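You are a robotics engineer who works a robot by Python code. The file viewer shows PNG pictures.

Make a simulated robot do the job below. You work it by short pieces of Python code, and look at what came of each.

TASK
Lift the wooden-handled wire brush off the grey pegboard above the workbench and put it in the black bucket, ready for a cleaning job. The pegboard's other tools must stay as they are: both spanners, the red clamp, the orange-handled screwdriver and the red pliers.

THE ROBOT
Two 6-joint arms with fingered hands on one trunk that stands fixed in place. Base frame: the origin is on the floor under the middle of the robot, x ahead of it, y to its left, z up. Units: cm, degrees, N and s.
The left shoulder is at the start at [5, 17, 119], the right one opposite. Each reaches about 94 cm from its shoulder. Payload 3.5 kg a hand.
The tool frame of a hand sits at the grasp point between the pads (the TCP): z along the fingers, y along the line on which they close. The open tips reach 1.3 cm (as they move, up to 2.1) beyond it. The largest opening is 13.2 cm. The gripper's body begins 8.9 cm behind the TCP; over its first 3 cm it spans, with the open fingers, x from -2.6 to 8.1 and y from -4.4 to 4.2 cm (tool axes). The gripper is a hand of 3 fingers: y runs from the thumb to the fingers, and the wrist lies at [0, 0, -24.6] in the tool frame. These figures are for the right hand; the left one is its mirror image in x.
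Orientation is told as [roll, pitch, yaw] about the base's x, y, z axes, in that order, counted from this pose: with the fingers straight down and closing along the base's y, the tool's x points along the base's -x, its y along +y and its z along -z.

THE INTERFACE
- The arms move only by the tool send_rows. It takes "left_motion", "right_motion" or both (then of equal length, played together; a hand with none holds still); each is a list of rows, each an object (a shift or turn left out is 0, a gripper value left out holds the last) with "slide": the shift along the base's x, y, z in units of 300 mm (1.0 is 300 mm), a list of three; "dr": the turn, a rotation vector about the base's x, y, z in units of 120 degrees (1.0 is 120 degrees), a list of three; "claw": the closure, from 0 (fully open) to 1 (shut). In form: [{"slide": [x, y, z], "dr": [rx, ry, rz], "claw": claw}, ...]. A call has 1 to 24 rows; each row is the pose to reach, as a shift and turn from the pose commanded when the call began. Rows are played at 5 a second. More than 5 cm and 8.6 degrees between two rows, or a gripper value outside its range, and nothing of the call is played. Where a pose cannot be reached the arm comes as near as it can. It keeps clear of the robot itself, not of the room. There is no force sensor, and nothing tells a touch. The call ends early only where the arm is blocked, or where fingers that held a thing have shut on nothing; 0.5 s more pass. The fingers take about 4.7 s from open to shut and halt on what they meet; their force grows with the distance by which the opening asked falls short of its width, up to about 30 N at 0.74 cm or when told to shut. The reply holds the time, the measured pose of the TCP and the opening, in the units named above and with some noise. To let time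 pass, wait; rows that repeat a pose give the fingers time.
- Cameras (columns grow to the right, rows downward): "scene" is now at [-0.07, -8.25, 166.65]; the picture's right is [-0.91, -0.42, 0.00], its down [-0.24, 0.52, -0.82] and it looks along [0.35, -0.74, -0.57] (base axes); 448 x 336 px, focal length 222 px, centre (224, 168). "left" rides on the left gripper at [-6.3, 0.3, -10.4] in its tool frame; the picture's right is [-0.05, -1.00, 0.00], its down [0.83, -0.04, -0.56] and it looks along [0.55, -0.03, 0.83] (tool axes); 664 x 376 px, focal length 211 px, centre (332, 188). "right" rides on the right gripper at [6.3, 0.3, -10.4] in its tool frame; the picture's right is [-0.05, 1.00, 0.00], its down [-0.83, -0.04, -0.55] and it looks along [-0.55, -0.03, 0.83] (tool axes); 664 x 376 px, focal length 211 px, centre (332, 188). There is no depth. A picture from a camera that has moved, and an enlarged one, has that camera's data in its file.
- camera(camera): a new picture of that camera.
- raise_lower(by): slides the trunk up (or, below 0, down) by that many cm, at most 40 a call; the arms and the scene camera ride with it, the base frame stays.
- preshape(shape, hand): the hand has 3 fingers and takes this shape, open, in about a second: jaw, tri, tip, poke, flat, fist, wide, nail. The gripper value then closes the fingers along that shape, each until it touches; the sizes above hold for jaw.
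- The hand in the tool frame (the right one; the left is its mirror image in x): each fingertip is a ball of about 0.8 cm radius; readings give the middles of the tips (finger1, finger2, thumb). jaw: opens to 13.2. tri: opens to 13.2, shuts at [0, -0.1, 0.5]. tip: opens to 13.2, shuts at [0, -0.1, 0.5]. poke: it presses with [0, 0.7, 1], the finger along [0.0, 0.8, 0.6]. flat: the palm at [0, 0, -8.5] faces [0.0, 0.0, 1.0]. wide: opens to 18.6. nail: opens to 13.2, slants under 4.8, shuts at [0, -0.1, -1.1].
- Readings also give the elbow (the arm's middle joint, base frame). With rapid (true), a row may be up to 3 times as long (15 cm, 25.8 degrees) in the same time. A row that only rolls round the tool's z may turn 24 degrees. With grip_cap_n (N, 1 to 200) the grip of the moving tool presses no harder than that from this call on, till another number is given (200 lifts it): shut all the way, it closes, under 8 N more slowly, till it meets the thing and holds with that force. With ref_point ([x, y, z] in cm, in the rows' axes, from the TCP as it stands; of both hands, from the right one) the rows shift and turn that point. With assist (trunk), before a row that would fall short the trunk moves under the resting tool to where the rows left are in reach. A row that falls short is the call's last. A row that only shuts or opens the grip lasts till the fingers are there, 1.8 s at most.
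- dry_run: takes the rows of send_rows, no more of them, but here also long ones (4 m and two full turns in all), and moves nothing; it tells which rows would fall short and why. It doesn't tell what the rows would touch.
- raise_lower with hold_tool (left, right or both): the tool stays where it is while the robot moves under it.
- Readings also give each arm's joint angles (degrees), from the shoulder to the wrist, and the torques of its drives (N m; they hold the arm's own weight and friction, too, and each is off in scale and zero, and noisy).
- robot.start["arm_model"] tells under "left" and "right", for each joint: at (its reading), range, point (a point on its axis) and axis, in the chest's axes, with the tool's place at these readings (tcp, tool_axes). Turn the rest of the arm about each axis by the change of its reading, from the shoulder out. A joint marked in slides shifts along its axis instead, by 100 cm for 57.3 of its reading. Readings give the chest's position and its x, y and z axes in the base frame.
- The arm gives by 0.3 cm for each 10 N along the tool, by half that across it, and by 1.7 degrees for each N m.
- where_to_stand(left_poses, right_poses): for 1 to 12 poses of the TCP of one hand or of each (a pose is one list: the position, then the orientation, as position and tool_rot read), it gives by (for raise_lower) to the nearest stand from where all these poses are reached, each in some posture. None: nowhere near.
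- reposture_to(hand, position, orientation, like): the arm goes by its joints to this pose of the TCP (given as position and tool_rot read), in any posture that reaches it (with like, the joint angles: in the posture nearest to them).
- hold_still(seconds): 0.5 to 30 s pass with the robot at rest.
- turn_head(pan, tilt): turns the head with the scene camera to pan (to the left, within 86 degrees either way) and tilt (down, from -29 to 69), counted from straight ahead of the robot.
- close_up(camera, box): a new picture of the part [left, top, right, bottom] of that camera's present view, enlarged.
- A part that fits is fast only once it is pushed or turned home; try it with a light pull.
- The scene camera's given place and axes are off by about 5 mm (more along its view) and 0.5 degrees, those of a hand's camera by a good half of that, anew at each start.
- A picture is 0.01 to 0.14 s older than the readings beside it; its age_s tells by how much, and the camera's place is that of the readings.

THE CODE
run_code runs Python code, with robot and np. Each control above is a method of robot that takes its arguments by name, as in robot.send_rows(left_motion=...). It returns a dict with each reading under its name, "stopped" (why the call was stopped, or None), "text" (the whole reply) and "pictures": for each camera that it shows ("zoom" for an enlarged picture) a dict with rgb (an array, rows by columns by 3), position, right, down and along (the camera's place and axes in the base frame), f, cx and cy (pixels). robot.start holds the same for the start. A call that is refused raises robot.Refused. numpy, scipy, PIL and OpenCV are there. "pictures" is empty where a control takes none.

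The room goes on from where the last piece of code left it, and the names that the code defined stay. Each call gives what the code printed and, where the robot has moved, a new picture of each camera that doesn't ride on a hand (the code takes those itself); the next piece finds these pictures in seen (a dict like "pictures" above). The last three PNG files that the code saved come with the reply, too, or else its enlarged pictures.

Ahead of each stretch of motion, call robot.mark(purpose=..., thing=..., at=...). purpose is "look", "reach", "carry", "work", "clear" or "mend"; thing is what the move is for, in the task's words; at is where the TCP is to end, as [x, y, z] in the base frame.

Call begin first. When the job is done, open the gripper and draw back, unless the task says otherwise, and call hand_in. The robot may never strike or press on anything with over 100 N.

Request:
begin()

```text
The code runs in /workdir/runs/start0.
time: 0.0
left_position: [68.19, 17.0, 110.13]
left_tool_rot: [-0.1, 0.0, 0.0]
left_opening: 13.2
left_shape: jaw
left_fingertips: [[-1.24, 7.45, 0.54], [1.24, 7.4, 0.5], [0.0, -7.47, 0.38]]
left_joint angles: [0.0, 104.0, 0.0, 13.3, 0.0, -104.0, 90.0]
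left_joint torques: [0.38, 17.31, -0.28, 7.16, 0.02, 0.07, 0.16]
left_elbow: [58.46, 17.06, 132.45]
right_position: [68.21, -17.05, 107.93]
right_tool_rot: [0.0, 0.0, 0.0]
right_opening: 13.19
right_shape: jaw
right_fingertips: [[1.17, 7.44, 0.5], [-1.18, 7.45, 0.39], [0.0, -7.53, 0.38]]
right_joint angles: [0.0, 102.2, 0.0, 13.0, 0.0, -102.2, -90.0]
right_joint torques: [0.14, 13.1, -1.91, 5.09, 0.03, 0.03, 0.08]
right_elbow: [58.39, -16.96, 130.53]
trunk travel left (down, up): [-67.5, 3.5]
chest position: [0.18, 0.03, 118.81]
chest axes: [[1.0, 0.0, -0.0004], [0.0, 1.0, 0.0], [0.0004, 0.0, 1.0]]
head pan, tilt: [-64.9, 34.7]
at 0 s; pictures: scene
```

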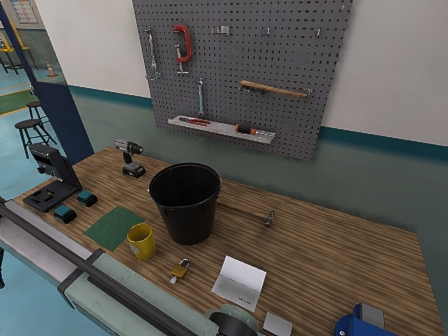

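```python
import json
from PIL import Image
s=robot.start
for k,v in s.items():
    if k not in('pictures','text'): print(k, v)
p=s['pictures']['scene']
print({k:v for k,v in p.items() if k!='rgb'})
r=robot.close_up(camera='scene',box=[224,55,324,130]); z1=r['pictures']['zoom']; print(z1['rgb'].shape,{k:v for k,v in z1.items() if k!='rgb'})
Image.fromarray(z1['rgb']).save('z1.png')
r=robot.close_up(camera='scene',box=[120,0,350,172]); z2=r['pictures']['zoom']
Image.fromarray(z2['rgb']).save('z2.png')
r=robot.close_up(camera='scene',box=[120,140,300,275]); z3=r['pictures']['zoom']
Image.fromarray(z3['rgb']).save('z3.png')
```

```text
stopped None
time 0.0
left_position [68.19, 17.0, 110.13]
left_tool_rot [-0.1, 0.0, 0.0]
left_opening 13.2
left_shape jaw
left_fingertips [[-1.24, 7.45, 0.54], [1.24, 7.4, 0.5], [0.0, -7.47, 0.38]]
left_joint angles [0.0, 104.0, 0.0, 13.3, 0.0, -104.0, 90.0]
left_joint torques [0.38, 17.31, -0.28, 7.16, 0.02, 0.07, 0.16]
left_elbow [58.46, 17.06, 132.45]
right_position [68.21, -17.05, 107.93]
right_tool_rot [0.0, 0.0, 0.0]
right_opening 13.19
right_shape jaw
right_fingertips [[1.17, 7.44, 0.5], [-1.18, 7.45, 0.39], [0.0, -7.53, 0.38]]
right_joint angles [0.0, 102.2, 0.0, 13.0, 0.0, -102.2, -90.0]
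right_joint torques [0.14, 13.1, -1.91, 5.09, 0.03, 0.03, 0.08]
right_elbow [58.39, -16.96, 130.53]
trunk travel left (down, up) [-67.5, 3.5]
chest position [0.18, 0.03, 118.81]
chest axes [[1.0, 0.0, -0.0004], [0.0, 1.0, 0.0], [0.0004, 0.0, 1.0]]
head pan, tilt [-64.9, 34.7]
arm_model {'left': {'at': [-0.01, 104.02, 0.01, 13.28, -0.03, -104.0, 90.02], 'range': [[-107.0, 107.0], [38.0, 138.0], [0.0, 0.0], [0.0, 16.0], [-164.0, 164.0], [-115.0, 115.0], [-172.0, 172.0]], 'point': [[4.96, 17.0, -12.93], [4.95, 17.0, 0.07], [34.06, 16.99, 7.35], [58.47, 16.99, 13.46], [58.47, 16.99, 13.46], [68.18, 16.99, 15.89], [68.18, 16.99, 9.39]], 'axis': [[-0.0004, 0.0, 1.0], [-0.0002, -1.0, 0.0], [0.0, 0.0, 0.0], [0.9701, -0.0002, 0.2427], [-0.9701, 0.0002, -0.2427], [-0.0001, -1.0, -0.0005], [-0.0008, -0.0005, 1.0]], 'slides': [False, False, False, True, False, False, False], 'tcp': [68.2, 17.0, -8.74], 'tool_axes': [[-1.0, -0.0003, -0.0008], [-0.0003, 1.0, 0.0005], [0.0008, 0.0005, -1.0]]}, 'right': {'at': [0.0, 102.2, 0.0, 12.98, 0.0, -102.2, -90.0], 'range': [[-107.0, 107.0], [38.0, 138.0], [0.0, 0.0], [0.0, 16.0], [-164.0, 164.0], [-115.0, 115.0], [-172.0, 172.0]], 'point': [[4.96, -17.0, -12.93], [4.95, -17.0, 0.07], [34.27, -17.0, 6.43], [58.37, -17.0, 11.65], [58.37, -17.0, 11.65], [68.15, -17.0, 13.77], [68.15, -17.0, 7.27]], 'axis': [[0.0004, 0.0, -1.0], [0.0, -1.0, 0.0], [0.0, 0.0, 0.0], [0.9773, 0.0, 0.2118], [0.9773, 0.0, 0.2118], [0.0, -1.0, 0.0001], [0.0005, -0.0001, -1.0]], 'slides': [False, False, False, True, False, False, False], 'tcp': [68.16, -17.0, -10.87], 'tool_axes': [[-1.0, 0.0001, -0.0005], [0.0001, 1.0, -0.0001], [0.0005, -0.0001, -1.0]]}}
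{'position': array([-7.0000e-02, -8.2500e+00,  1.6665e+02]), 'right': array([-9.055e-01, -4.243e-01,  4.000e-04]), 'down': array([-0.2422,  0.5161, -0.8216]), 'along': array([ 0.3484, -0.7441, -0.5701]), 'f': 222.2, 'cx': 224.0, 'cy': 168.0, 'age_s': 0.094}
(336, 448, 3) {'position': array([-7.0000e-02, -8.2500e+00,  1.6665e+02]), 'right': array([-9.055e-01, -4.243e-01,  4.000e-04]), 'down': array([-0.2422,  0.5161, -0.8216]), 'along': array([ 0.3484, -0.7441, -0.5701]), 'f': 995.3, 'cx': -0.0, 'cy': 506.2, 'age_s': 0.094}
at 0 s; pictures: z1.png, z2.png, z3.png
```

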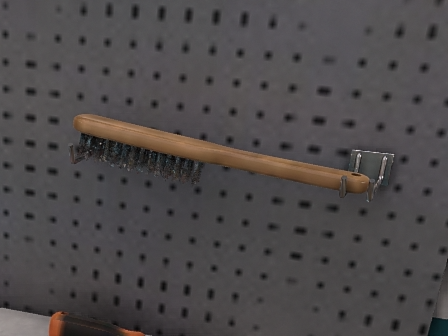

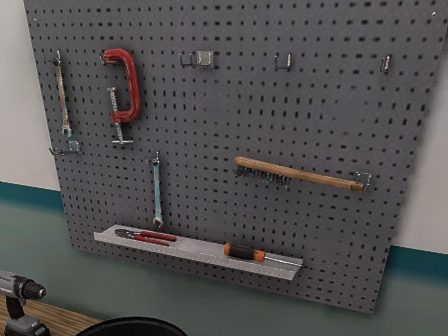

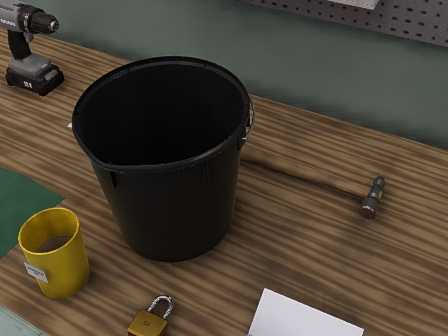

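```python
def zoom(cam,box,name,scale=2):
    z=robot.close_up(camera=cam,box=box)['pictures']['zoom']
    im=Image.fromarray(z['rgb']); im=im.resize((im.width*scale,im.height*scale),Image.BICUBIC); im.save(name)
    z=dict(z); z['scale']=scale
    return z
za=zoom('scene',[232,68,282,105.5],'a.png')
zb=zoom('scene',[274,74,324,111.5],'b.png')
pr=robot.camera(camera='right')['pictures']['right']
pl=robot.camera(camera='left')['pictures']['left']
Image.fromarray(np.vstack([pr['rgb'],pl['rgb']])).save('c.png')
for q in (za,zb,pr,pl): print({k:v for k,v in q.items() if k!='rgb'})
```

```text
{'position': array([-7.0000e-02, -8.2500e+00,  1.6665e+02]), 'right': array([-9.055e-01, -4.243e-01,  4.000e-04]), 'down': array([-0.2422,  0.5161, -0.8216]), 'along': array([ 0.3484, -0.7441, -0.5701]), 'f': 1990.7, 'cx': -71.7, 'cy': 896.0, 'age_s': 0.094, 'scale': 2}
{'position': array([-7.0000e-02, -8.2500e+00,  1.6665e+02]), 'right': array([-9.055e-01, -4.243e-01,  4.000e-04]), 'down': array([-0.2422,  0.5161, -0.8216]), 'along': array([ 0.3484, -0.7441, -0.5701]), 'f': 1990.7, 'cx': -448.0, 'cy': 842.2, 'age_s': 0.094, 'scale': 2}
{'position': array([ 61.79, -16.59, 118.27]), 'right': array([0.0514, 0.9986, 0.001 ]), 'down': array([ 0.8307, -0.0433,  0.5551]), 'along': array([ 0.5544, -0.0276, -0.8318]), 'f': 211.3, 'cx': 332.0, 'cy': 188.0, 'age_s': 0.088}
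{'position': array([ 74.55,  17.06, 120.38]), 'right': array([ 5.280e-02, -9.986e-01, -6.000e-04]), 'down': array([-0.8303, -0.0443,  0.5556]), 'along': array([-0.5549, -0.0288, -0.8315]), 'f': 211.3, 'cx': 332.0, 'cy': 188.0, 'age_s': 0.092}
at 0 s; pictures: a.png, b.png, c.png
```

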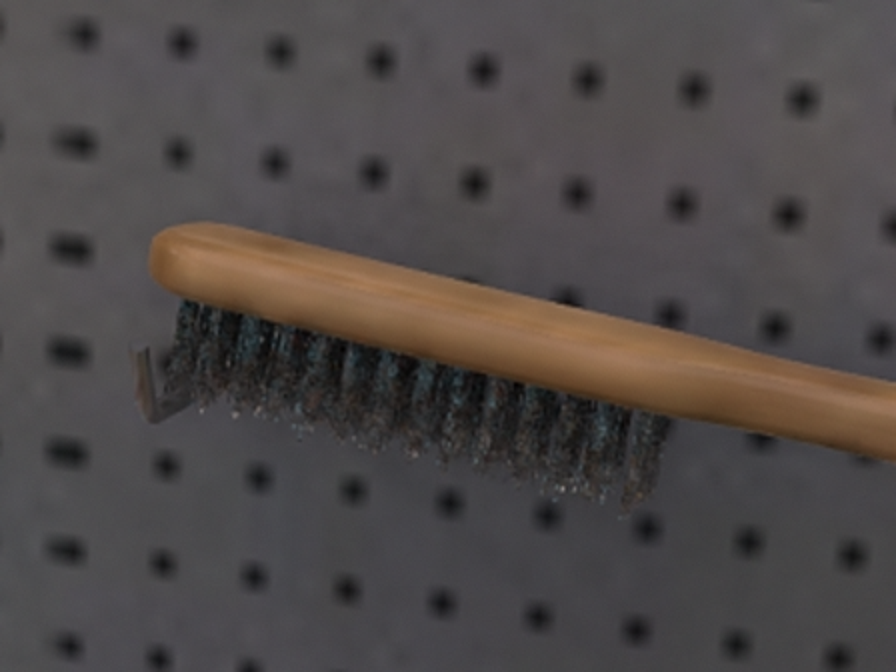

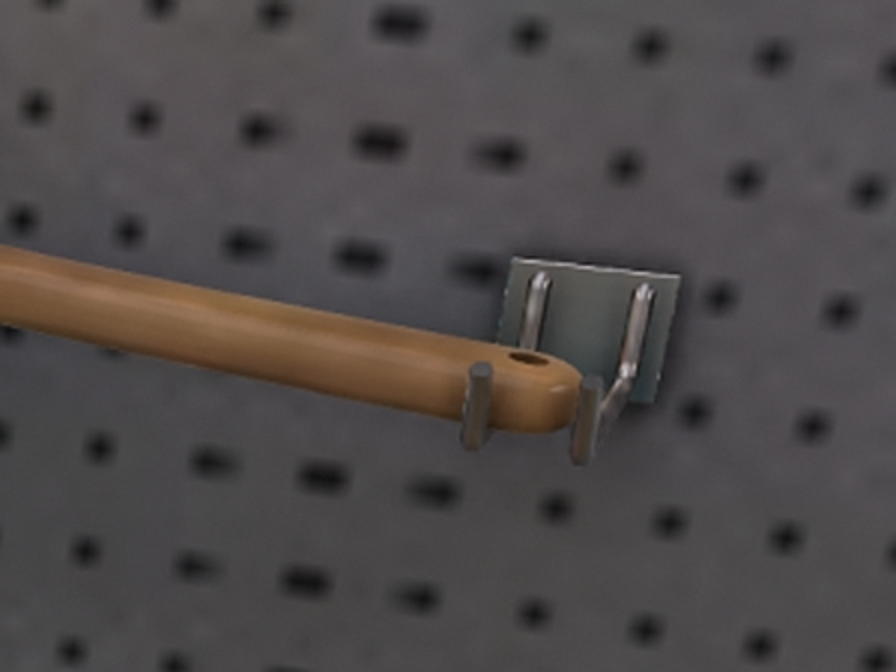

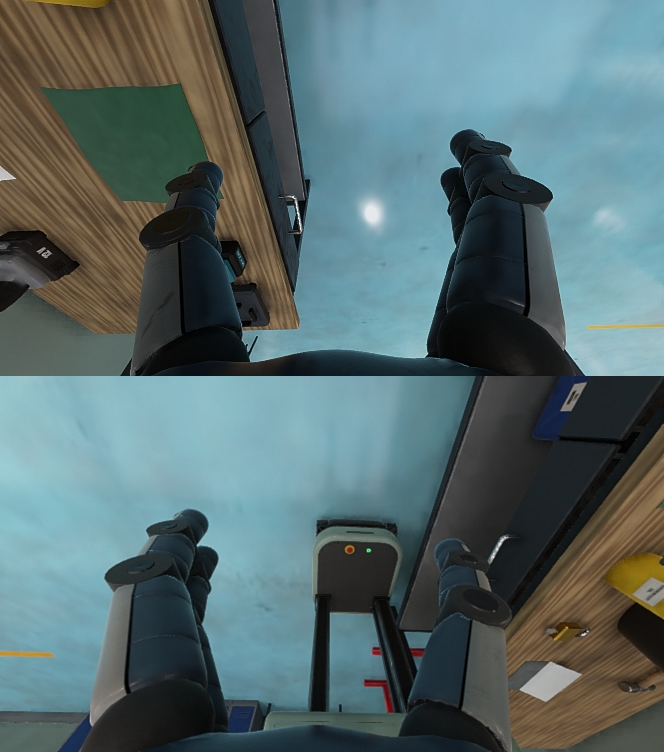

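```python
def ray(p,u,v):
    s=p.get('scale',1); u=u/s; v=v/s
    d=np.array(p['along'])+np.array(p['right'])*(u-p['cx'])/p['f']+np.array(p['down'])*(v-p['cy'])/p['f']
    return np.array(p['position'],float), d/np.linalg.norm(d)
def tri(*rs):
    A=np.zeros((3,3));b=np.zeros(3)
    for o,d in rs:
        M=np.eye(3)-np.outer(d,d);A+=M;b+=M@o
    x=np.linalg.solve(A,b)
    return x,[float(np.linalg.norm(np.cross(x-o,d))) for o,d in rs]
def onz(r,z):
    o,d=r; return o+d*(z-o[2])/d[2]
def onplane(r,n,c):
    o,d=r; return o+d*(c-n@o)/(n@d)
def proj(p,X):
    d=np.array(X)-np.array(p['position']); s=p.get('scale',1)
    z=d@np.array(p['along'])
    return np.array([p['cx']+p['f']*(d@np.array(p['right']))/z, p['cy']+p['f']*(d@np.array(p['down']))/z])*s
np.set_printoptions(precision=2,suppress=True)
S0=s['pictures']['scene']
zs1=zoom('scene',[70,180,210,285],'a.png')
zs2=zoom('scene',[160,231,300,336],'b.png')
zl=zoom('left',[484,160,664,340],'c.png')
print(zl['rgb'].shape)
```

```text
(376, 664, 3)
at 0 s; pictures: a.png, b.png, c.png
```

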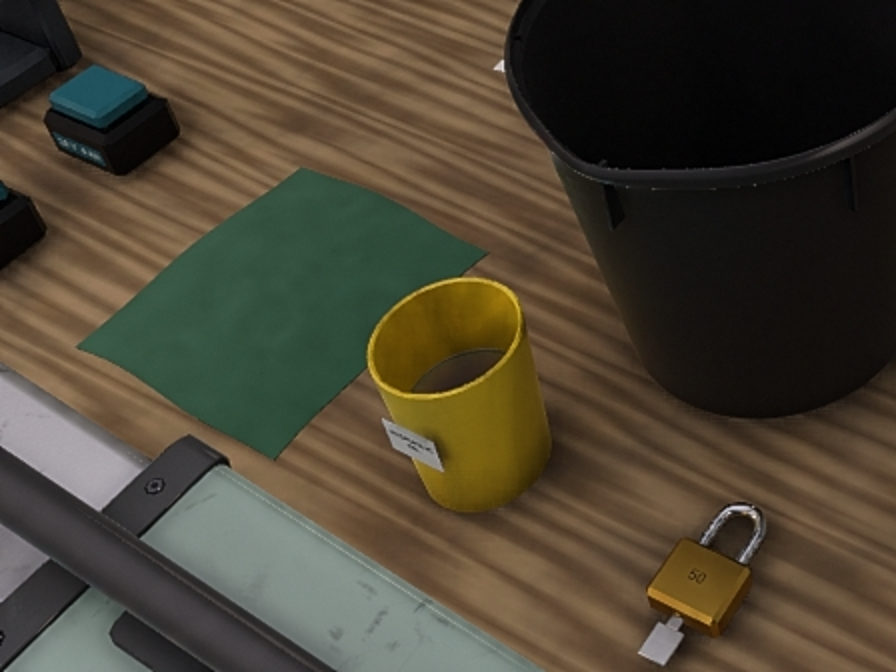

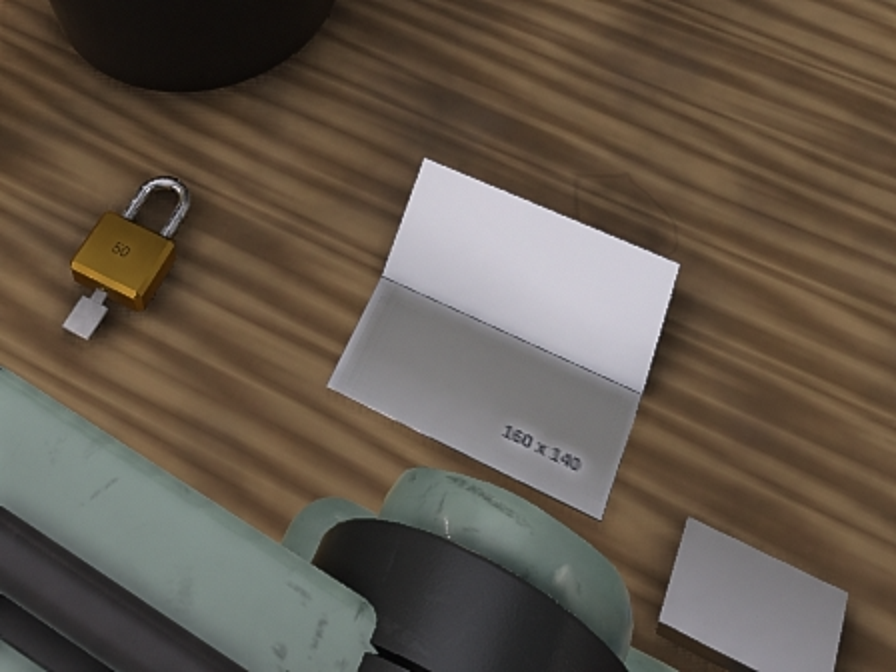

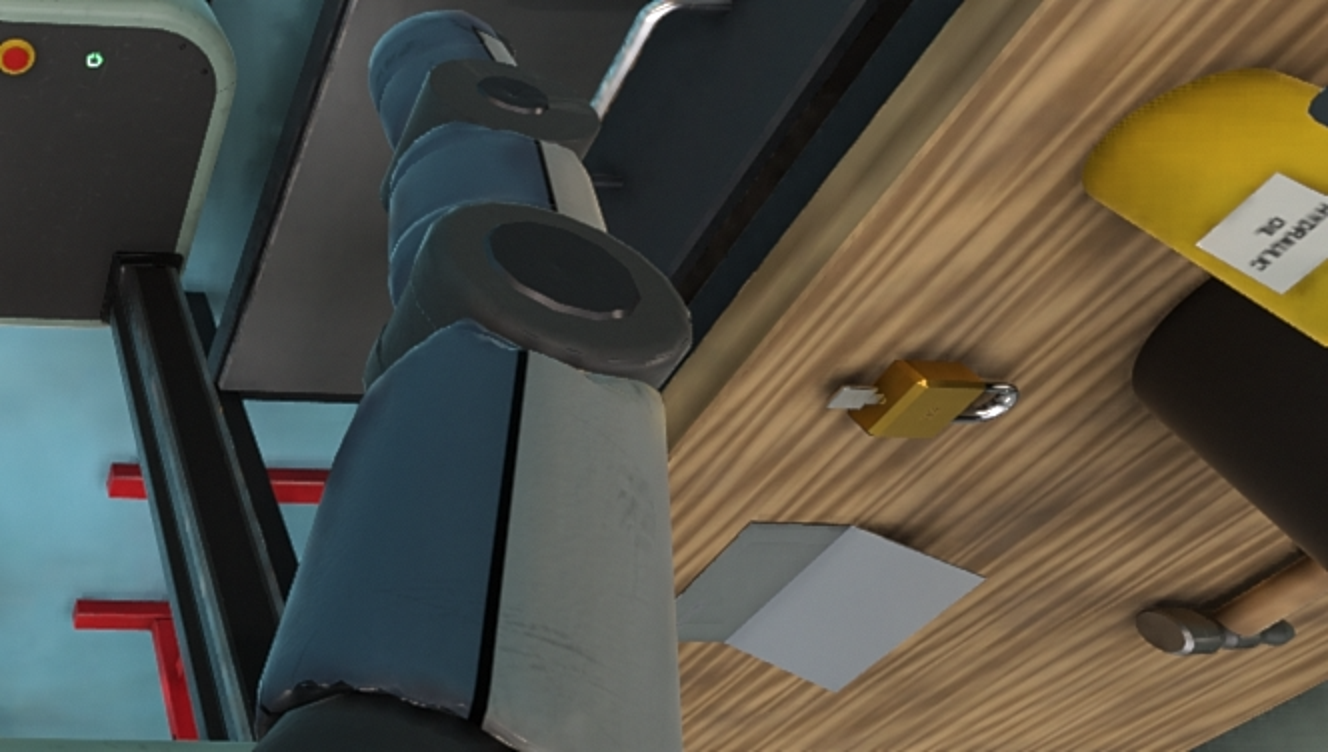

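```python
for a,b in [((425,158),(985,576)),((680,265),(834,692)),((384,277),(852,526)),((640,394),(725,642)),((328,387),(750,521)),((121,250),(930,412))]:
    print(tri(ray(zs2,*a),ray(zl,*b)))
for a,b in [((275,460),(181,83)),((490,254),(41,88))]:
    print(tri(ray(zs1,*a),ray(pr,*b)))
zw1=zoom('scene',[0,100,180,235],'a.png')
zw2=zoom('scene',[248,140,448,290],'b.png')
zw3=zoom('scene',[120,0,360,180],'c.png')
```

```text
(array([ 20.78, -55.24,  88.86]), [0.4190531154269981, 0.4190531154270041])
(array([  4.73, -55.06,  88.99]), [0.4775051955876901, 0.477505195587676])
(array([ 20.67, -49.17,  85.45]), [0.37047399601927994, 0.370473996019281])
(array([  4.88, -49.  ,  85.57]), [0.44424939541781333, 0.44424939541781294])
(array([ 20.69, -42.11,  85.33]), [0.4599827269214153, 0.4599827269214272])
(array([ 34.89, -43.16,  87.25]), [0.40346418418581603, 0.40346418418580343])
(array([ 65.15, -38.83,  85.14]), [0.6381017472364007, 0.6381017472364184])
(array([ 64.71, -58.95,  85.06]), [0.33019263344899036, 0.33019263344900457])
at 0 s; pictures: a.png, b.png, c.png
```

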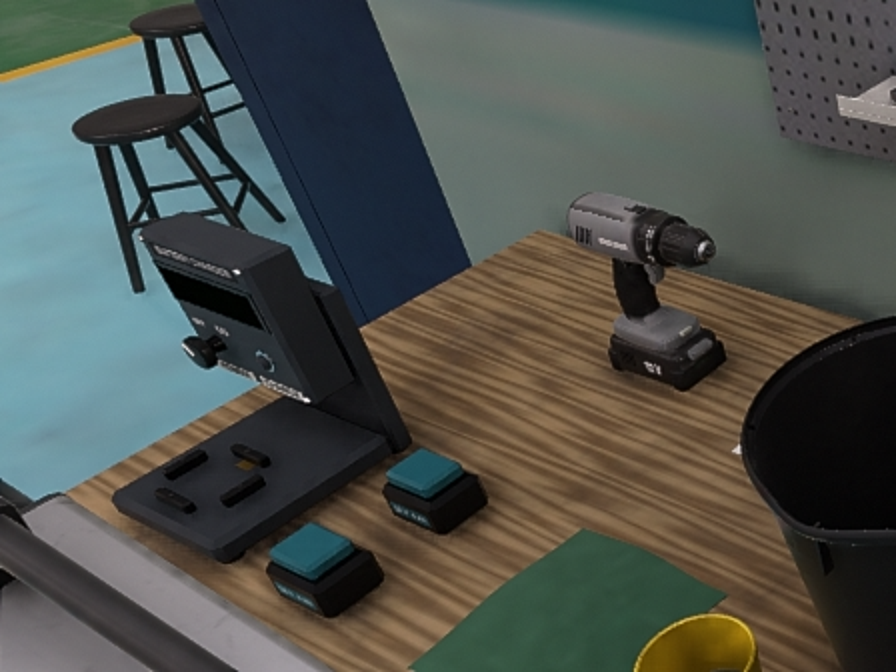

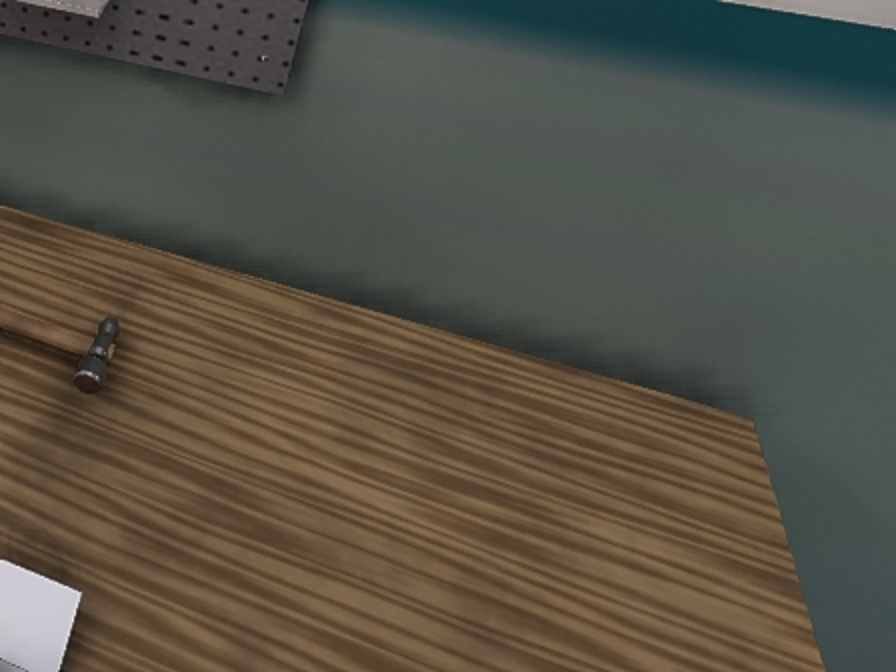

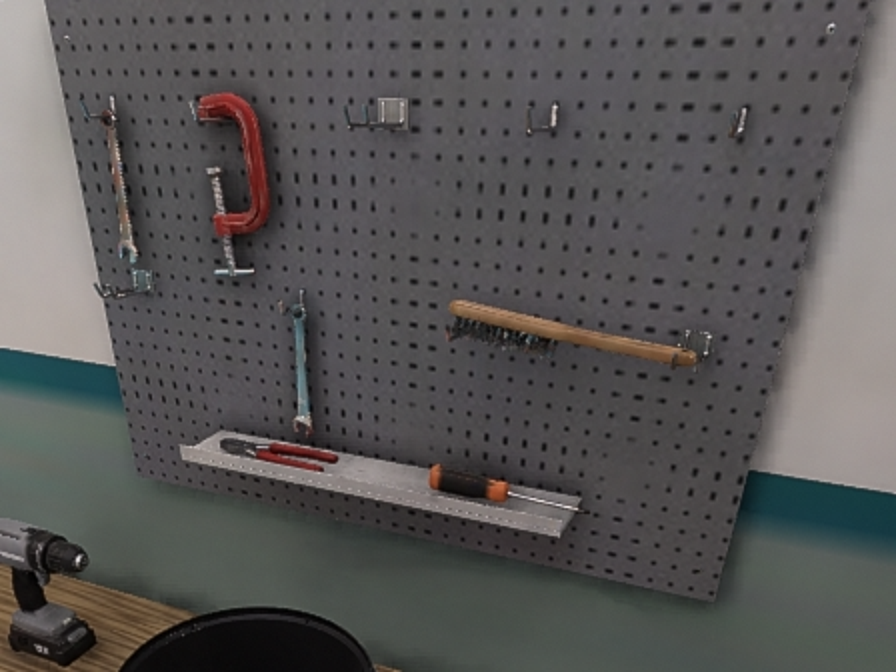

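```python
for z,uv in [(zw1,(541,230)),(zw1,(860,316)),(zw2,(0,206)),(zw2,(753,419))]:
    print(onz(ray(z,*uv),85.1))
ny=np.array([0,1.,0])
for Y in(-94,-96,-98):
    print(Y,[onplane(ray(zw3,*uv),ny,Y) for uv in [(138,474),(715,601),(45,0),(873,0)]])
    pts=np.array([onplane(ray(za,*uv),ny,Y) for uv in [(84,34),(183,44),(281,52),(381,61),(484,70),(588,80),(694,90),(802,100),(178,153),(166,465),(162,563),(159,658)]])
    print((pts[7]-pts[0])/7,(pts[11]-pts[1])/6)
```

```text
[ 140.14 -103.9    85.1 ]
[  82.74 -105.     85.1 ]
[  29.51 -104.1    85.1 ]
[ -50.87 -104.52   85.1 ]
-94 [array([ 80.24, -94.  , 116.21]), array([ -0.14, -94.  , 116.36]), array([ 80.98, -94.  , 171.21]), array([  0.07, -94.  , 169.84])]
[-2.24  0.    0.01] [-0.01  0.   -2.23]
-96 [array([ 82.11, -96.  , 115.04]), array([ -0.14, -96.  , 115.19]), array([ 82.87, -96.  , 171.32]), array([  0.07, -96.  , 169.91])]
[-2.3   0.    0.01] [-0.01 -0.   -2.28]
-98 [array([ 83.99, -98.  , 113.86]), array([ -0.14, -98.  , 114.02]), array([ 84.76, -98.  , 171.43]), array([  0.08, -98.  , 169.99])]
[-2.35  0.    0.01] [-0.01  0.   -2.33]
at 0 s; pictures: none, as the robot has not moved
```

```python
Y=-104
print('plate',[onplane(ray(zb,*uv),ny,Y) for uv in [(513,257),(681,275),(654,402)]])
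print('prong root',onplane(ray(zb,628,372),ny,Y+.5), onplane(ray(zb,646,288),ny,Y+.5), onplane(ray(zb,541,277),ny,Y+.5))
for y in (-101,-100,-99,-98,-97):
    print(y,'prong',[onplane(ray(zb,*uv),ny,y) for uv in [(582,458),(592,380),(473,443),(481,368)]], [onplane(ray(za,*uv),ny,y) for uv in [(150,415),(141,350)]])
for y in(-102,-101,-100):
    print(y,[onplane(ray(za,*uv),ny,y) for uv in [(150,258),(200,262),(660,370),(890,420),(630,505),(200,405)]],[onplane(ray(zb,*uv),ny,y) for uv in [(10,285),(440,376),(582,392)]])
zk=zoom('scene',[135,155,255,245],'a.png')
```

```text
plate [array([  10.11, -104.  ,  142.22]), array([   6.53, -104.  ,  142.24]), array([   6.51, -104.  ,  139.47])]
prong root [   7.15 -103.5   140.19] [   7.16 -103.5   142.01] [   9.39 -103.5   141.99]
-101 prong [array([   7.53, -101.  ,  138.94]), array([   7.66, -101.  ,  140.62]), array([   9.86, -101.  ,  138.96]), array([  10.01, -101.  ,  140.58])] [array([  35.46, -101.  ,  138.85]), array([  35.77, -101.  ,  140.36])]
-100 prong [array([   7.44, -100.  ,  139.24]), array([   7.58, -100.  ,  140.9 ]), array([   9.76, -100.  ,  139.25]), array([   9.9 , -100.  ,  140.87])] [array([  35.08, -100.  ,  139.15]), array([  35.38, -100.  ,  140.64])]
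-99 prong [array([  7.36, -99.  , 139.54]), array([  7.49, -99.  , 141.18]), array([  9.65, -99.  , 139.55]), array([  9.79, -99.  , 141.15])] [array([ 34.7 , -99.  , 139.45]), array([ 34.99, -99.  , 140.93])]
-98 prong [array([  7.28, -98.  , 139.84]), array([  7.41, -98.  , 141.46]), array([  9.54, -98.  , 139.85]), array([  9.68, -98.  , 141.43])] [array([ 34.31, -98.  , 139.75]), array([ 34.61, -98.  , 141.21])]
-97 prong [array([  7.2 , -97.  , 140.13]), array([  7.33, -97.  , 141.74]), array([  9.44, -97.  , 140.15]), array([  9.57, -97.  , 141.71])] [array([ 33.93, -97.  , 140.05]), array([ 34.22, -97.  , 141.49])]
-102 [array([  36.02, -102.  ,  142.25]), array([  34.73, -102.  ,  142.3 ]), array([  23.24, -102.  ,  141.08]), array([  17.81, -102.  ,  140.59]), array([  23.6 , -102.  ,  137.92]), array([  34.55, -102.  ,  138.94])] [array([  20.8 , -102.  ,  140.85]), array([  10.95, -102.  ,  140.02]), array([   7.9 , -102.  ,  140.06])]
-101 [array([  35.63, -101.  ,  142.51]), array([  34.35, -101.  ,  142.56]), array([  23.  , -101.  ,  141.35]), array([  17.62, -101.  ,  140.87]), array([  23.35, -101.  ,  138.22]), array([  34.18, -101.  ,  139.24])] [array([  20.57, -101.  ,  141.13]), array([  10.83, -101.  ,  140.31]), array([   7.81, -101.  ,  140.34])]
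-100 [array([  35.25, -100.  ,  142.77]), array([  33.98, -100.  ,  142.81]), array([  22.75, -100.  ,  141.63]), array([  17.43, -100.  ,  141.15]), array([  23.09, -100.  ,  138.53]), array([  33.81, -100.  ,  139.54])] [array([  20.35, -100.  ,  141.4 ]), array([  10.72, -100.  ,  140.59]), array([   7.73, -100.  ,  140.63])]
at 0 s; pictures: a.png
```

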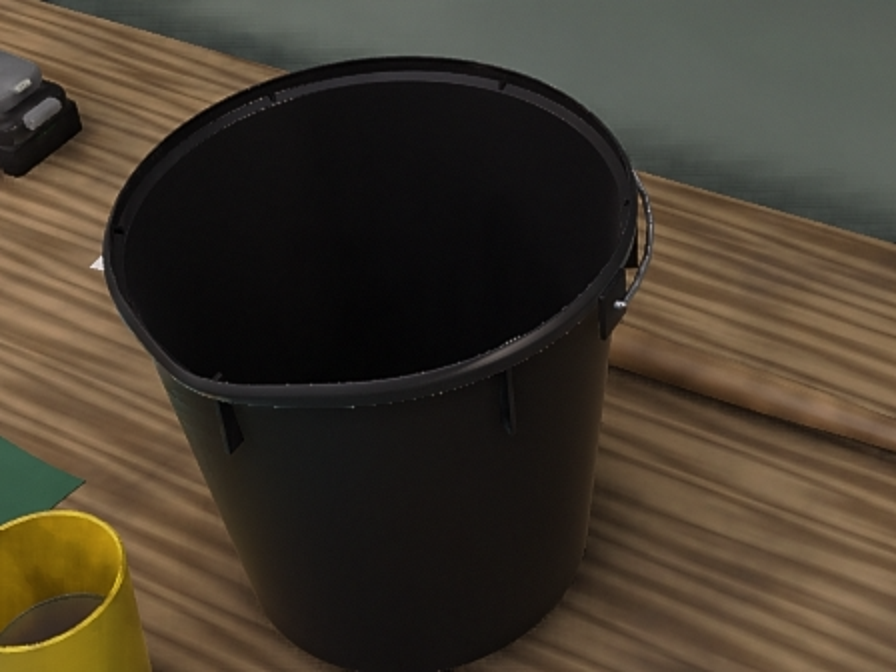

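```python
def circ(P):
    P=np.array(P)[:,:2];A=np.c_[2*P,np.ones(len(P))];b=(P**2).sum(1)
    x=np.linalg.lstsq(A,b,rcond=None)[0];R=np.sqrt(x[2]+x[0]**2+x[1]**2)
    return x[:2],R,np.std(np.linalg.norm(P-x[:2],axis=1))
B=[onz(ray(zk,*uv),85.1) for uv in [(272,620),(300,648),(345,670),(460,667),(520,640),(560,605),(580,570)]]+[onz(ray(zs2,*uv),85.1) for uv in [(80,50),(125,82),(185,92),(250,80),(300,48)]]
print(circ(B))
rim=[(105,250),(130,180),(200,115),(290,73),(400,57),(500,68),(580,105),(625,160),(637,215),(615,280),(560,335),(480,375)]
for z in (104,106,108,110,112,114):
    print(z,circ([onz(ray(zk,*uv),z) for uv in rim]))
```

```text
(array([ 43.21, -64.9 ]), np.float64(10.372110250845681), np.float64(0.08448084334894713))
104 (array([ 49.11, -72.2 ]), np.float64(16.059444249294774), np.float64(0.25565182178814216))
106 (array([ 47.54, -70.16]), np.float64(15.54677244564565), np.float64(0.2474905505419158))
108 (array([ 45.97, -68.11]), np.float64(15.03410064199732), np.float64(0.23932927929568648))
110 (array([ 44.4 , -66.07]), np.float64(14.521428838348704), np.float64(0.23116800804945578))
112 (array([ 42.83, -64.03]), np.float64(14.008757034699775), np.float64(0.22300673680322744))
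114 (array([ 41.26, -61.99]), np.float64(13.496085231051405), np.float64(0.21484546555699596))
at 0 s; pictures: none, as the robot has not moved
```

```python
from scipy.spatial.transform import Rotation as Rot, Slerp
from scipy.optimize import least_squares
am=s['arm_model']['right']
R0=np.array([[-1,0,0],[0,1,0],[0,0,-1.]]).T
def rpy2R(rpy): return Rot.from_euler('xyz',rpy,degrees=True).as_matrix()@R0
def R2rpy(R): return Rot.from_matrix(R@R0.T).as_euler('xyz',degrees=True)
chest=np.array(s['chest position'])
def fk(q,ch=None):
    ch=chest if ch is None else ch
    R=np.eye(3);t=np.zeros(3)
    for i in range(7):
        ax=np.array(am['axis'][i]);d=q[i]-am['at'][i]
        if not ax.any(): continue
        ax=ax/np.linalg.norm(ax)
        if am['slides'][i]: t=t+R@(ax*d*100/57.3)
        else:
            Ri=Rot.from_rotvec(ax*np.radians(d)).as_matrix();p=np.array(am['point'][i])
            t=t+R@(p-Ri@p);R=R@Ri
    return ch+t+R@np.array(am['tcp']), R@np.array(am['tool_axes']).T
idx=[0,1,3,4,5,6]
def ik(P,R,q0,ch=None):
    def f(x):
        q=np.zeros(7);q[idx]=x;p,r=fk(q,ch)
        return np.r_[p-P,30*Rot.from_matrix(r@R.T).as_rotvec()]
    x=least_squares(f,np.array(q0)[idx]).x;q=np.zeros(7);q[idx]=x;return q
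def Rgrasp(a,side):
    a=np.radians(a);z=np.array([np.sin(a),-np.cos(a),0]);y=np.array([0,0,1.*side]);return np.c_[np.cross(y,z),y,z]
P0=np.array(s['right_position']);Rs=rpy2R(s['right_tool_rot']);q0=s['right_joint angles']
for side in (1,-1):
  for a in (15,25):
    Rg=Rgrasp(a,side);G=np.array([17,-99.5,141.3]);Pre=G-12*Rg[:,2]
    sl=Slerp([0,1],Rot.from_matrix([Rs,Rg]));q=q0
    print(side,a,np.degrees(Rot.from_matrix(Rg@Rs.T).magnitude()))
    for t in np.linspace(0,1,21)[1:]:
        q=ik(P0+(Pre-P0)*t+np.array([7,-5,4])*np.sin(np.pi*t),sl(t).as_matrix(),q)
        if round(t*20)%4==0: print('  ',q)
    print('  G',ik(G,Rg,q))
```

```text
1 15 169.4085888651898
   [ 19.46 112.69   0.     6.49   5.96 -89.55 -84.08]
   [ 41.82 119.07   0.     3.17  17.78 -75.73 -78.74]
   [ 62.43 119.81   0.     1.94  31.09 -59.95 -70.87]
   [ 77.66 117.41   0.     2.61  38.46 -42.91 -56.53]
   [ 87.1  115.4    0.     5.87  26.55 -27.97 -23.83]
  G [ 84.65 110.8    0.    12.09  25.59 -22.85 -23.83]
1 25 162.39303301338566
   [ 20.72 112.71   0.     6.67   8.34 -91.13 -85.96]
   [ 44.9  118.99   0.     3.76  23.38 -79.87 -82.84]
   [ 67.3  119.45   0.     3.03  40.42 -67.32 -77.52]
   [ 83.97 116.73   0.     3.97  52.94 -53.05 -67.51]
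   [ 94.19 114.38   0.     7.04  53.53 -37.34 -47.11]
  G [ 88.61 110.41   0.    12.75  51.4  -30.83 -47.11]
-1 15 90.97620040160075
   [   9.92  110.97    0.     10.31  -17.64 -104.39 -107.71]
   [  22.54  117.9     0.      7.88  -29.95  -95.69 -126.43]
   [  39.89  122.22    0.      5.27  -31.35  -77.23 -143.43]
   [  63.36  121.9     0.      3.76  -16.72  -51.54 -163.1 ]
   [  87.1   115.4     0.      5.87   26.55  -27.97 -203.83]
  G [  84.66  110.8     0.     12.09   25.59  -22.86 -203.83]
-1 25 92.68506688839715
   [  10.4   111.34    0.      9.72  -16.82 -102.97 -109.38]
   [  24.37  118.85    0.      6.87  -26.55  -92.91 -130.08]
   [  44.36  123.44    0.      4.27  -22.4   -73.59 -150.82]
   [  70.6   122.14    0.      3.53    2.71  -49.99 -179.01]
   [  94.19  114.38    0.      7.04   53.53  -37.34 -227.11]
  G [  88.61  110.41    0.     12.75   51.4   -30.84 -227.11]
at 0 s; pictures: none, as the robot has not moved
```

```python
cmdP=P0.copy();cmdR=Rs.copy()
def mkrows(path):
    rows=[]
    for P,R,c in path:
        row={'slide':((np.array(P)-cmdP)/30).tolist(),'dr':(Rot.from_matrix(R@cmdR.T).as_rotvec(degrees=True)/120).tolist()}
        if c is not None: row['claw']=float(c)
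        rows.append(row)
    return rows
def steps(path):
    Ps=[cmdP]+[p[0] for p in path];Rr=[cmdR]+[p[1] for p in path]
    return max(np.linalg.norm(Ps[i+1]-Ps[i]) for i in range(len(path))),max(np.degrees(Rot.from_matrix(Rr[i+1]@Rr[i].T).magnitude()) for i in range(len(path)))
def show(r):
    for k in ('stopped','time','right_position','right_tool_rot','right_opening','right_fingertips','right_joint angles','right_joint torques','chest position'): print(k,r.get(k))
def play(path,**kw):
    global cmdP,cmdR,last
    r=robot.send_rows(right_motion=mkrows(path),**kw);last=r
    cmdP=np.array(path[-1][0],float);cmdR=path[-1][1].copy()
    show(r);print('cmd',cmdP,R2rpy(cmdR))
    if r['stopped']: print(r['text'])
    return r
def ease(n,k=2):
    w=np.ones(n)
    for i in range(k): w[i]=w[-1-i]=(i+1)/(k+1)
    return np.cumsum(w)/w.sum()
Rg=Rgrasp(20,1);G=np.array([17,-99.3,141.3]);Pre=G-11*Rg[:,2]
sl=Slerp([0,1],Rot.from_matrix([Rs,Rg]))
path=[(P0+(Pre-P0)*t+np.array([6,-4,4])*np.sin(np.pi*t),sl(min(t,1)).as_matrix(),0.5*t) for t in ease(24)]
print(steps(path))
q=q0
for P,R,c in path:
    q=ik(P,R,q);print(P,q,round(np.linalg.norm(P[:2]-[43.2,-64.7]),1))
print(robot.dry_run(right_motion=mkrows(path))['text'])
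```

```text
(np.float64(4.659218827298491), np.float64(7.540634351792463))
[ 67.66 -18.33 108.63] [   1.38  103.06    0.     12.28    0.34 -101.33  -89.55] 52.4
[ 66.57 -20.89 110.02] [  4.08 104.77   0.    11.07   1.08 -99.53 -88.56] 49.7
[ 64.9  -24.71 112.09] [  8.37 107.31   0.     9.42   2.43 -96.87 -87.25] 45.5
[ 63.21 -28.52 114.14] [ 12.95 109.77   0.     7.96   4.11 -94.24 -86.12] 41.3
[ 61.46 -32.29 116.16] [ 17.81 112.1    0.     6.69   6.15 -91.62 -85.11] 37.2
[ 59.65 -36.01 118.13] [ 22.9  114.23   0.     5.6    8.57 -88.97 -84.19] 33.1
[ 57.75 -39.69 120.05] [ 28.2  116.11   0.     4.69  11.36 -86.29 -83.32] 28.9
[ 55.77 -43.3  121.91] [ 33.63 117.69   0.     3.93  14.48 -83.54 -82.44] 24.8
[ 53.68 -46.84 123.7 ] [ 39.12 118.93   0.     3.32  17.87 -80.71 -81.51] 20.7
[ 51.48 -50.31 125.42] [ 44.6  119.83   0.     2.84  21.45 -77.79 -80.5 ] 16.6
[ 49.16 -53.7  127.06] [ 49.97 120.39   0.     2.48  25.13 -74.77 -79.38] 12.5
[ 46.72 -57.01 128.62] [ 55.17 120.62   0.     2.23  28.82 -71.63 -78.11] 8.5
[ 44.16 -60.23 130.09] [ 60.11 120.57   0.     2.09  32.41 -68.38 -76.65] 4.6
[ 41.48 -63.38 131.49] [ 64.74 120.26   0.     2.05  35.83 -65.01 -74.98] 2.2
[ 38.69 -66.45 132.8 ] [ 69.03 119.77   0.     2.11  38.99 -61.53 -73.05] 4.8
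[ 35.78 -69.45 134.05] [ 72.96 119.13   0.     2.27  41.81 -57.94 -70.81] 8.8
[ 32.76 -72.37 135.22] [ 76.5  118.4    0.     2.53  44.19 -54.24 -68.19] 13.0
[ 29.66 -75.24 136.34] [ 79.67 117.64   0.     2.91  46.06 -50.46 -65.12] 17.2
[ 26.48 -78.05 137.4 ] [ 82.46 116.88   0.     3.4   47.27 -46.6  -61.47] 21.4
[ 23.23 -80.82 138.41] [ 84.91 116.18   0.     4.02  47.68 -42.71 -57.09] 25.7
[ 19.93 -83.55 139.39] [ 87.02 115.56   0.     4.77  47.08 -38.85 -51.79] 30.0
[ 16.59 -86.26 140.35] [ 88.83 115.04   0.     5.67  45.19 -35.09 -45.27] 34.3
[ 14.36 -88.06 140.98] [ 89.89 114.76   0.     6.35  43.05 -32.71 -40.09] 37.1
[ 13.24 -88.96 141.3 ] [ 90.37 114.65   0.     6.72  41.67 -31.58 -37.2 ] 38.6
every row is in reach
right fingertips at the last pose, as now bent (base frame): [[14.5, -89.0, 148.8], [12.3, -89.8, 148.8], [13.4, -89.3, 133.9]]
at 0 s; pictures: scene
```

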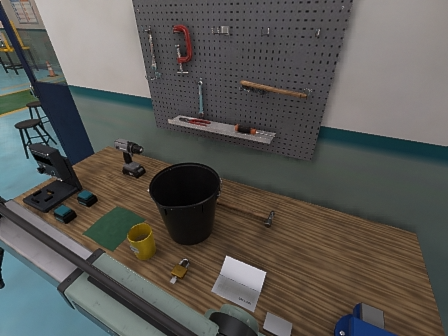

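```python
robot.mark(purpose='reach',thing='wooden-handled wire brush',at=G.tolist())
r=play(path)
h1=robot.camera(camera='right')['pictures']['right']
def save(p,name,scale=2):
    im=Image.fromarray(p['rgb']); im.resize((im.width*scale,im.height*scale),Image.BICUBIC).save(name); p=dict(p);p['scale']=scale;return p
h1=save(h1,'a.png')
print({k:v for k,v in h1.items() if k!='rgb'})
```

```text
stopped None
time 6.2
right_position [13.33, -88.93, 141.64]
right_tool_rot [90.1, 0.0, -160.2]
right_opening 6.63
right_fingertips [[1.23, 4.14, 0.48], [-1.22, 4.03, 0.54], [-0.01, -4.23, 0.41]]
right_joint angles [90.1, 115.0, 0.0, 6.7, 40.8, -31.5, -36.4]
right_joint torques [-0.13, 11.02, -1.82, 10.26, 0.24, 0.87, 0.14]
chest position [-0.03, -0.11, 118.95]
cmd [ 13.24 -88.96 141.3 ] [  90.    0. -160.]
{'position': array([ 15.47, -76.97, 141.92]), 'right': array([-0.05, -0.02,  1.  ]), 'down': array([-0.97,  0.24, -0.04]), 'along': array([-0.24, -0.97, -0.03]), 'f': 211.3, 'cx': 332.0, 'cy': 188.0, 'age_s': 0.088, 'scale': 2}
at 6 s; pictures: scene, a.png
```

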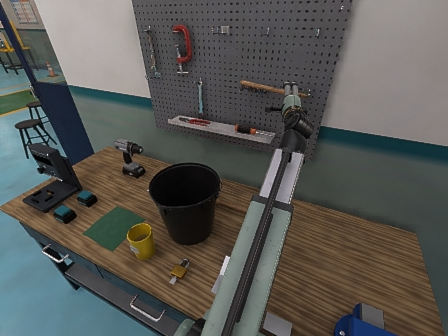

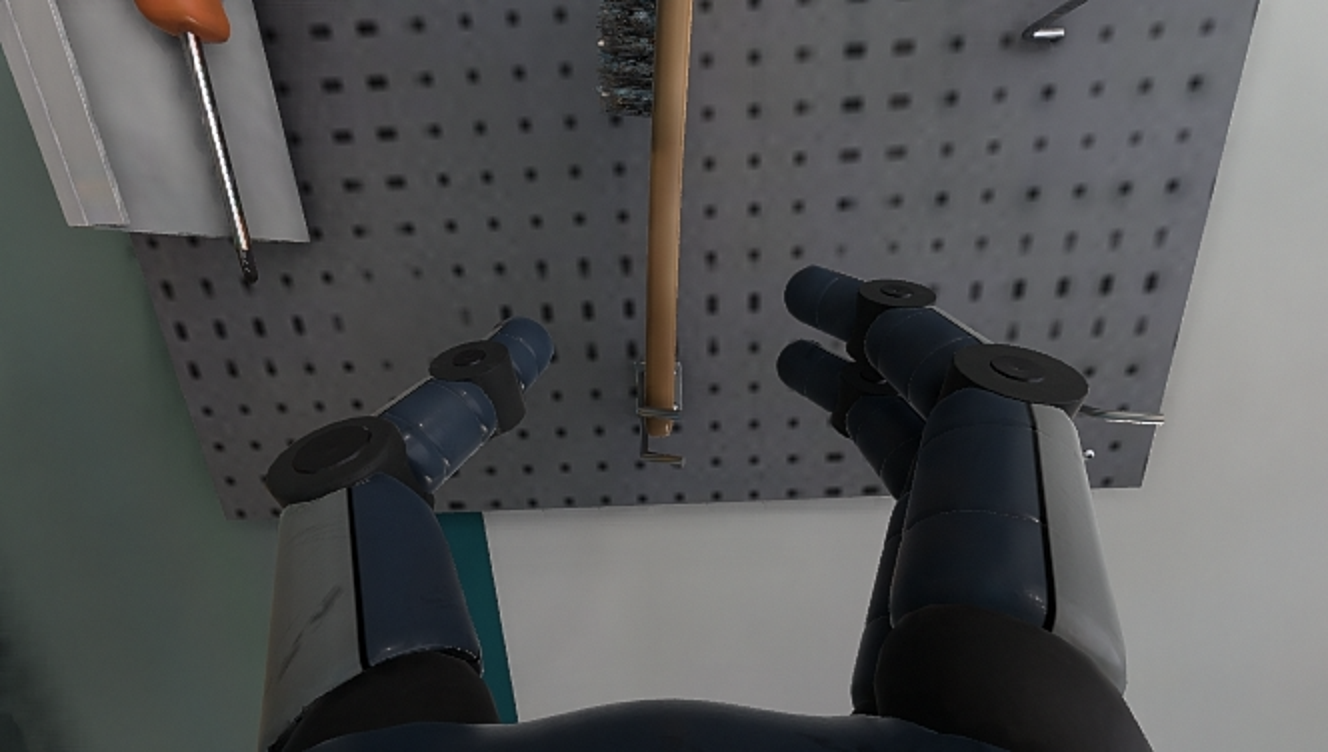

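```python
np.set_printoptions(precision=3,suppress=True)
hz1=zoom('right',[275,170,386,233],'a.png')
hz2=zoom('right',[250,0,416,94],'b.png')
sz=zoom('scene',[232,66,322,133.5],'c.png')
print({k:v for k,v in sz.items() if k!='rgb'});print({k:v for k,v in hz1.items() if k!='rgb'})
```

```text
{'position': array([ -0.17,  -8.35, 166.65]), 'right': array([-0.905, -0.424, -0.   ]), 'down': array([-0.242,  0.517, -0.821]), 'along': array([ 0.349, -0.744, -0.57 ]), 'f': 1105.9, 'cx': -39.8, 'cy': 507.7, 'age_s': 0.094, 'scale': 2}
{'position': array([ 15.47, -76.97, 141.92]), 'right': array([-0.048, -0.017,  0.999]), 'down': array([-0.97 ,  0.238, -0.043]), 'along': array([-0.237, -0.971, -0.028]), 'f': 1261.0, 'cx': 341.0, 'cy': 107.4, 'age_s': 0.088, 'scale': 2}
at 6 s; pictures: a.png, b.png, c.png
```

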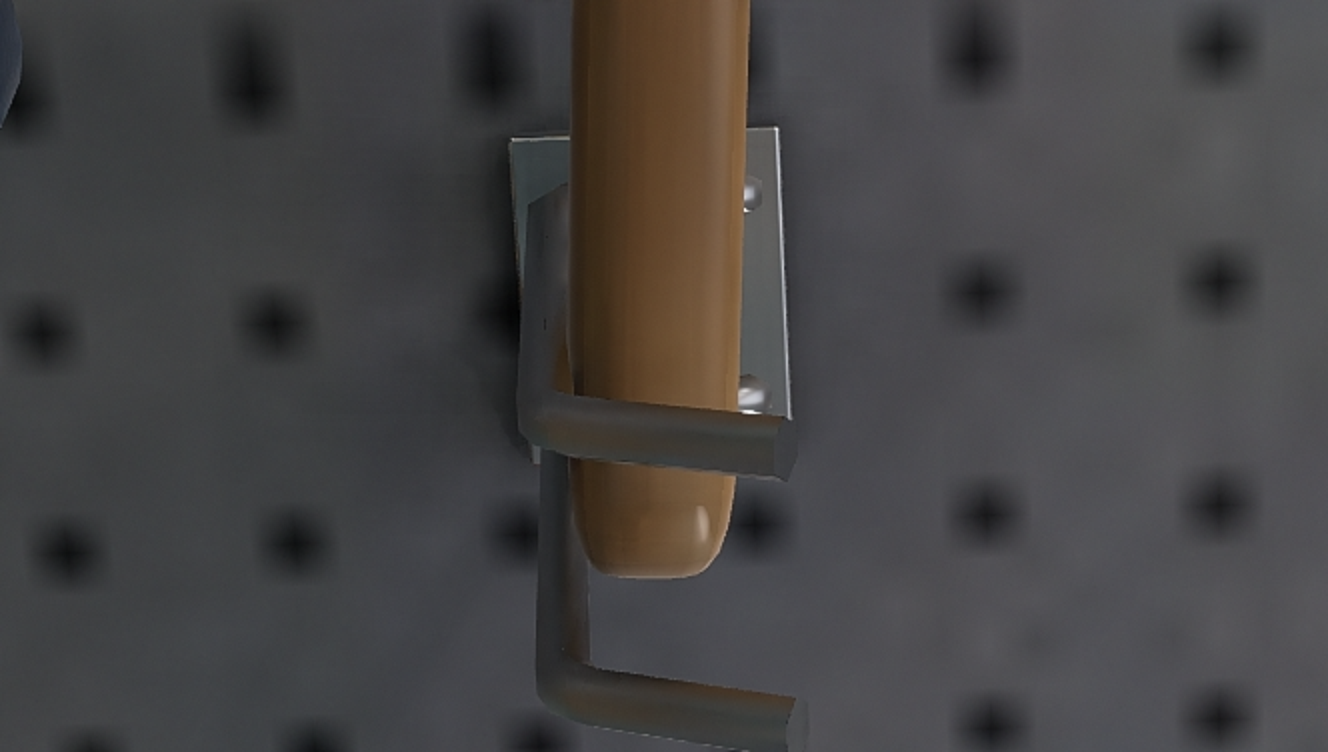

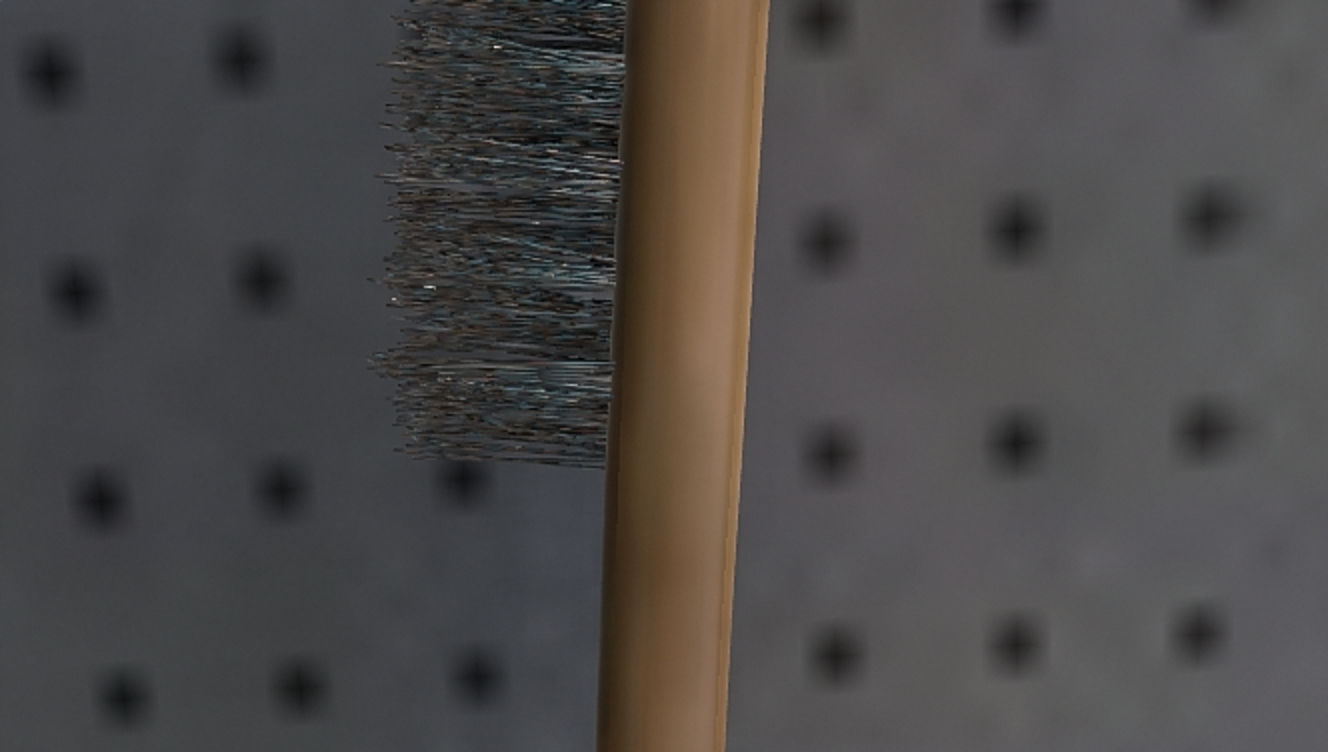

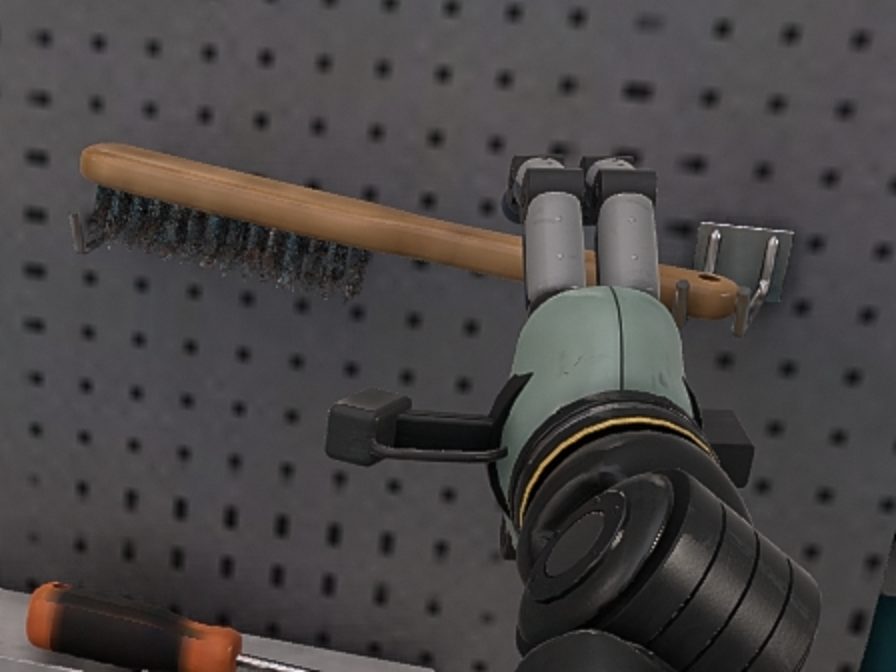

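```python
np.set_printoptions(precision=2,suppress=True)
for n,a,b in [('plateTL',(513,257),(778,127)),('tip1',(481,368),(787,448)),('tip2',(592,380),(798,730)),('bend1',(473,440),(545,420)),('bend2',(582,455),(562,688)),('rod1',(541,277),(752,195)),('rod2',(646,288),(755,395)),('end',(580,392),(650,578))]:
    print(n,tri(ray(zb,*a),ray(hz1,*b)))
print('bristle',tri(ray(za,670,420),ray(hz2,605,467)))
print('shelf corner',tri(ray(zw3,581,497),ray(h1,309,242)))
print('board corner',tri(ray(zw3,715,601),ray(h1,226,519)))
# hole pitch from the hand camera
pts=np.array([onplane(ray(hz2,*uv),ny,-104) for uv in [(52,72),(124,697),(1197,635),(1210,217),(76,290)]])
print(pts,(pts[2]-pts[1])/6,(pts[1]-pts[0])/3)
for y in(-98,-99,-100):
    print(y,[onplane(ray(h1,*uv),ny,y) for uv in [(649,220),(680,220),(646,300),(677,300),(656,10),(692,10)]])
```

```text
plateTL (array([  10.  , -103.39,  142.31]), [0.08487779718834937, 0.0848777971883472])
tip1 (array([  9.3 , -94.97, 142.19]), [0.09995274075751528, 0.09995274075751708])
tip2 (array([  7.09, -94.82, 142.23]), [0.1391868232263918, 0.13918682322638262])
bend1 (array([  9.28, -96.  , 140.36]), [0.16169511171928305, 0.16169511171923745])
bend2 (array([  7.06, -95.82, 140.38]), [0.16871921821008512, 0.16871921821007033])
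rod1 (array([   9.31, -103.19,  142.  ]), [0.08535812888774506, 0.08535812888771387])
rod2 (array([   7.07, -103.24,  141.97]), [0.12327707963839832, 0.12327707963843723])
end (array([  7.43, -97.3 , 141.14]), [0.2588355524680372, 0.2588355524680318])
bristle (array([ 21.75, -96.87, 141.4 ]), [0.12905260173183447, 0.12905260173185135])
shelf corner (array([  17.79, -100.73,  122.41]), [0.24693378113606168, 0.2469337811360513])
board corner (array([   0.19, -102.48,  110.98]), [0.4837790795829822, 0.48377907958298433])
[[  29.42 -104.    133.86]
 [  21.51 -104.    133.87]
 [  21.53 -104.    149.65]
 [  26.81 -104.    149.68]
 [  26.8  -104.    133.85]] [0.   0.   2.63] [-2.63  0.    0.01]
-98 [array([ 17.91, -98.  , 140.98]), array([ 17.84, -98.  , 142.44]), array([ 14.21, -98.  , 140.62]), array([ 14.14, -98.  , 142.14]), array([ 26.26, -98.  , 141.75]), array([ 26.18, -98.  , 143.27])]
-99 [array([ 18.03, -99.  , 140.94]), array([ 17.95, -99.  , 142.46]), array([ 14.15, -99.  , 140.56]), array([ 14.08, -99.  , 142.16]), array([ 26.78, -99.  , 141.74]), array([ 26.69, -99.  , 143.34])]
-100 [array([  18.14, -100.  ,  140.89]), array([  18.06, -100.  ,  142.49]), array([  14.09, -100.  ,  140.5 ]), array([  14.02, -100.  ,  142.17]), array([  27.29, -100.  ,  141.74]), array([  27.2, -100. ,  143.4])]
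at 6 s; pictures: none, as the robot has not moved
```

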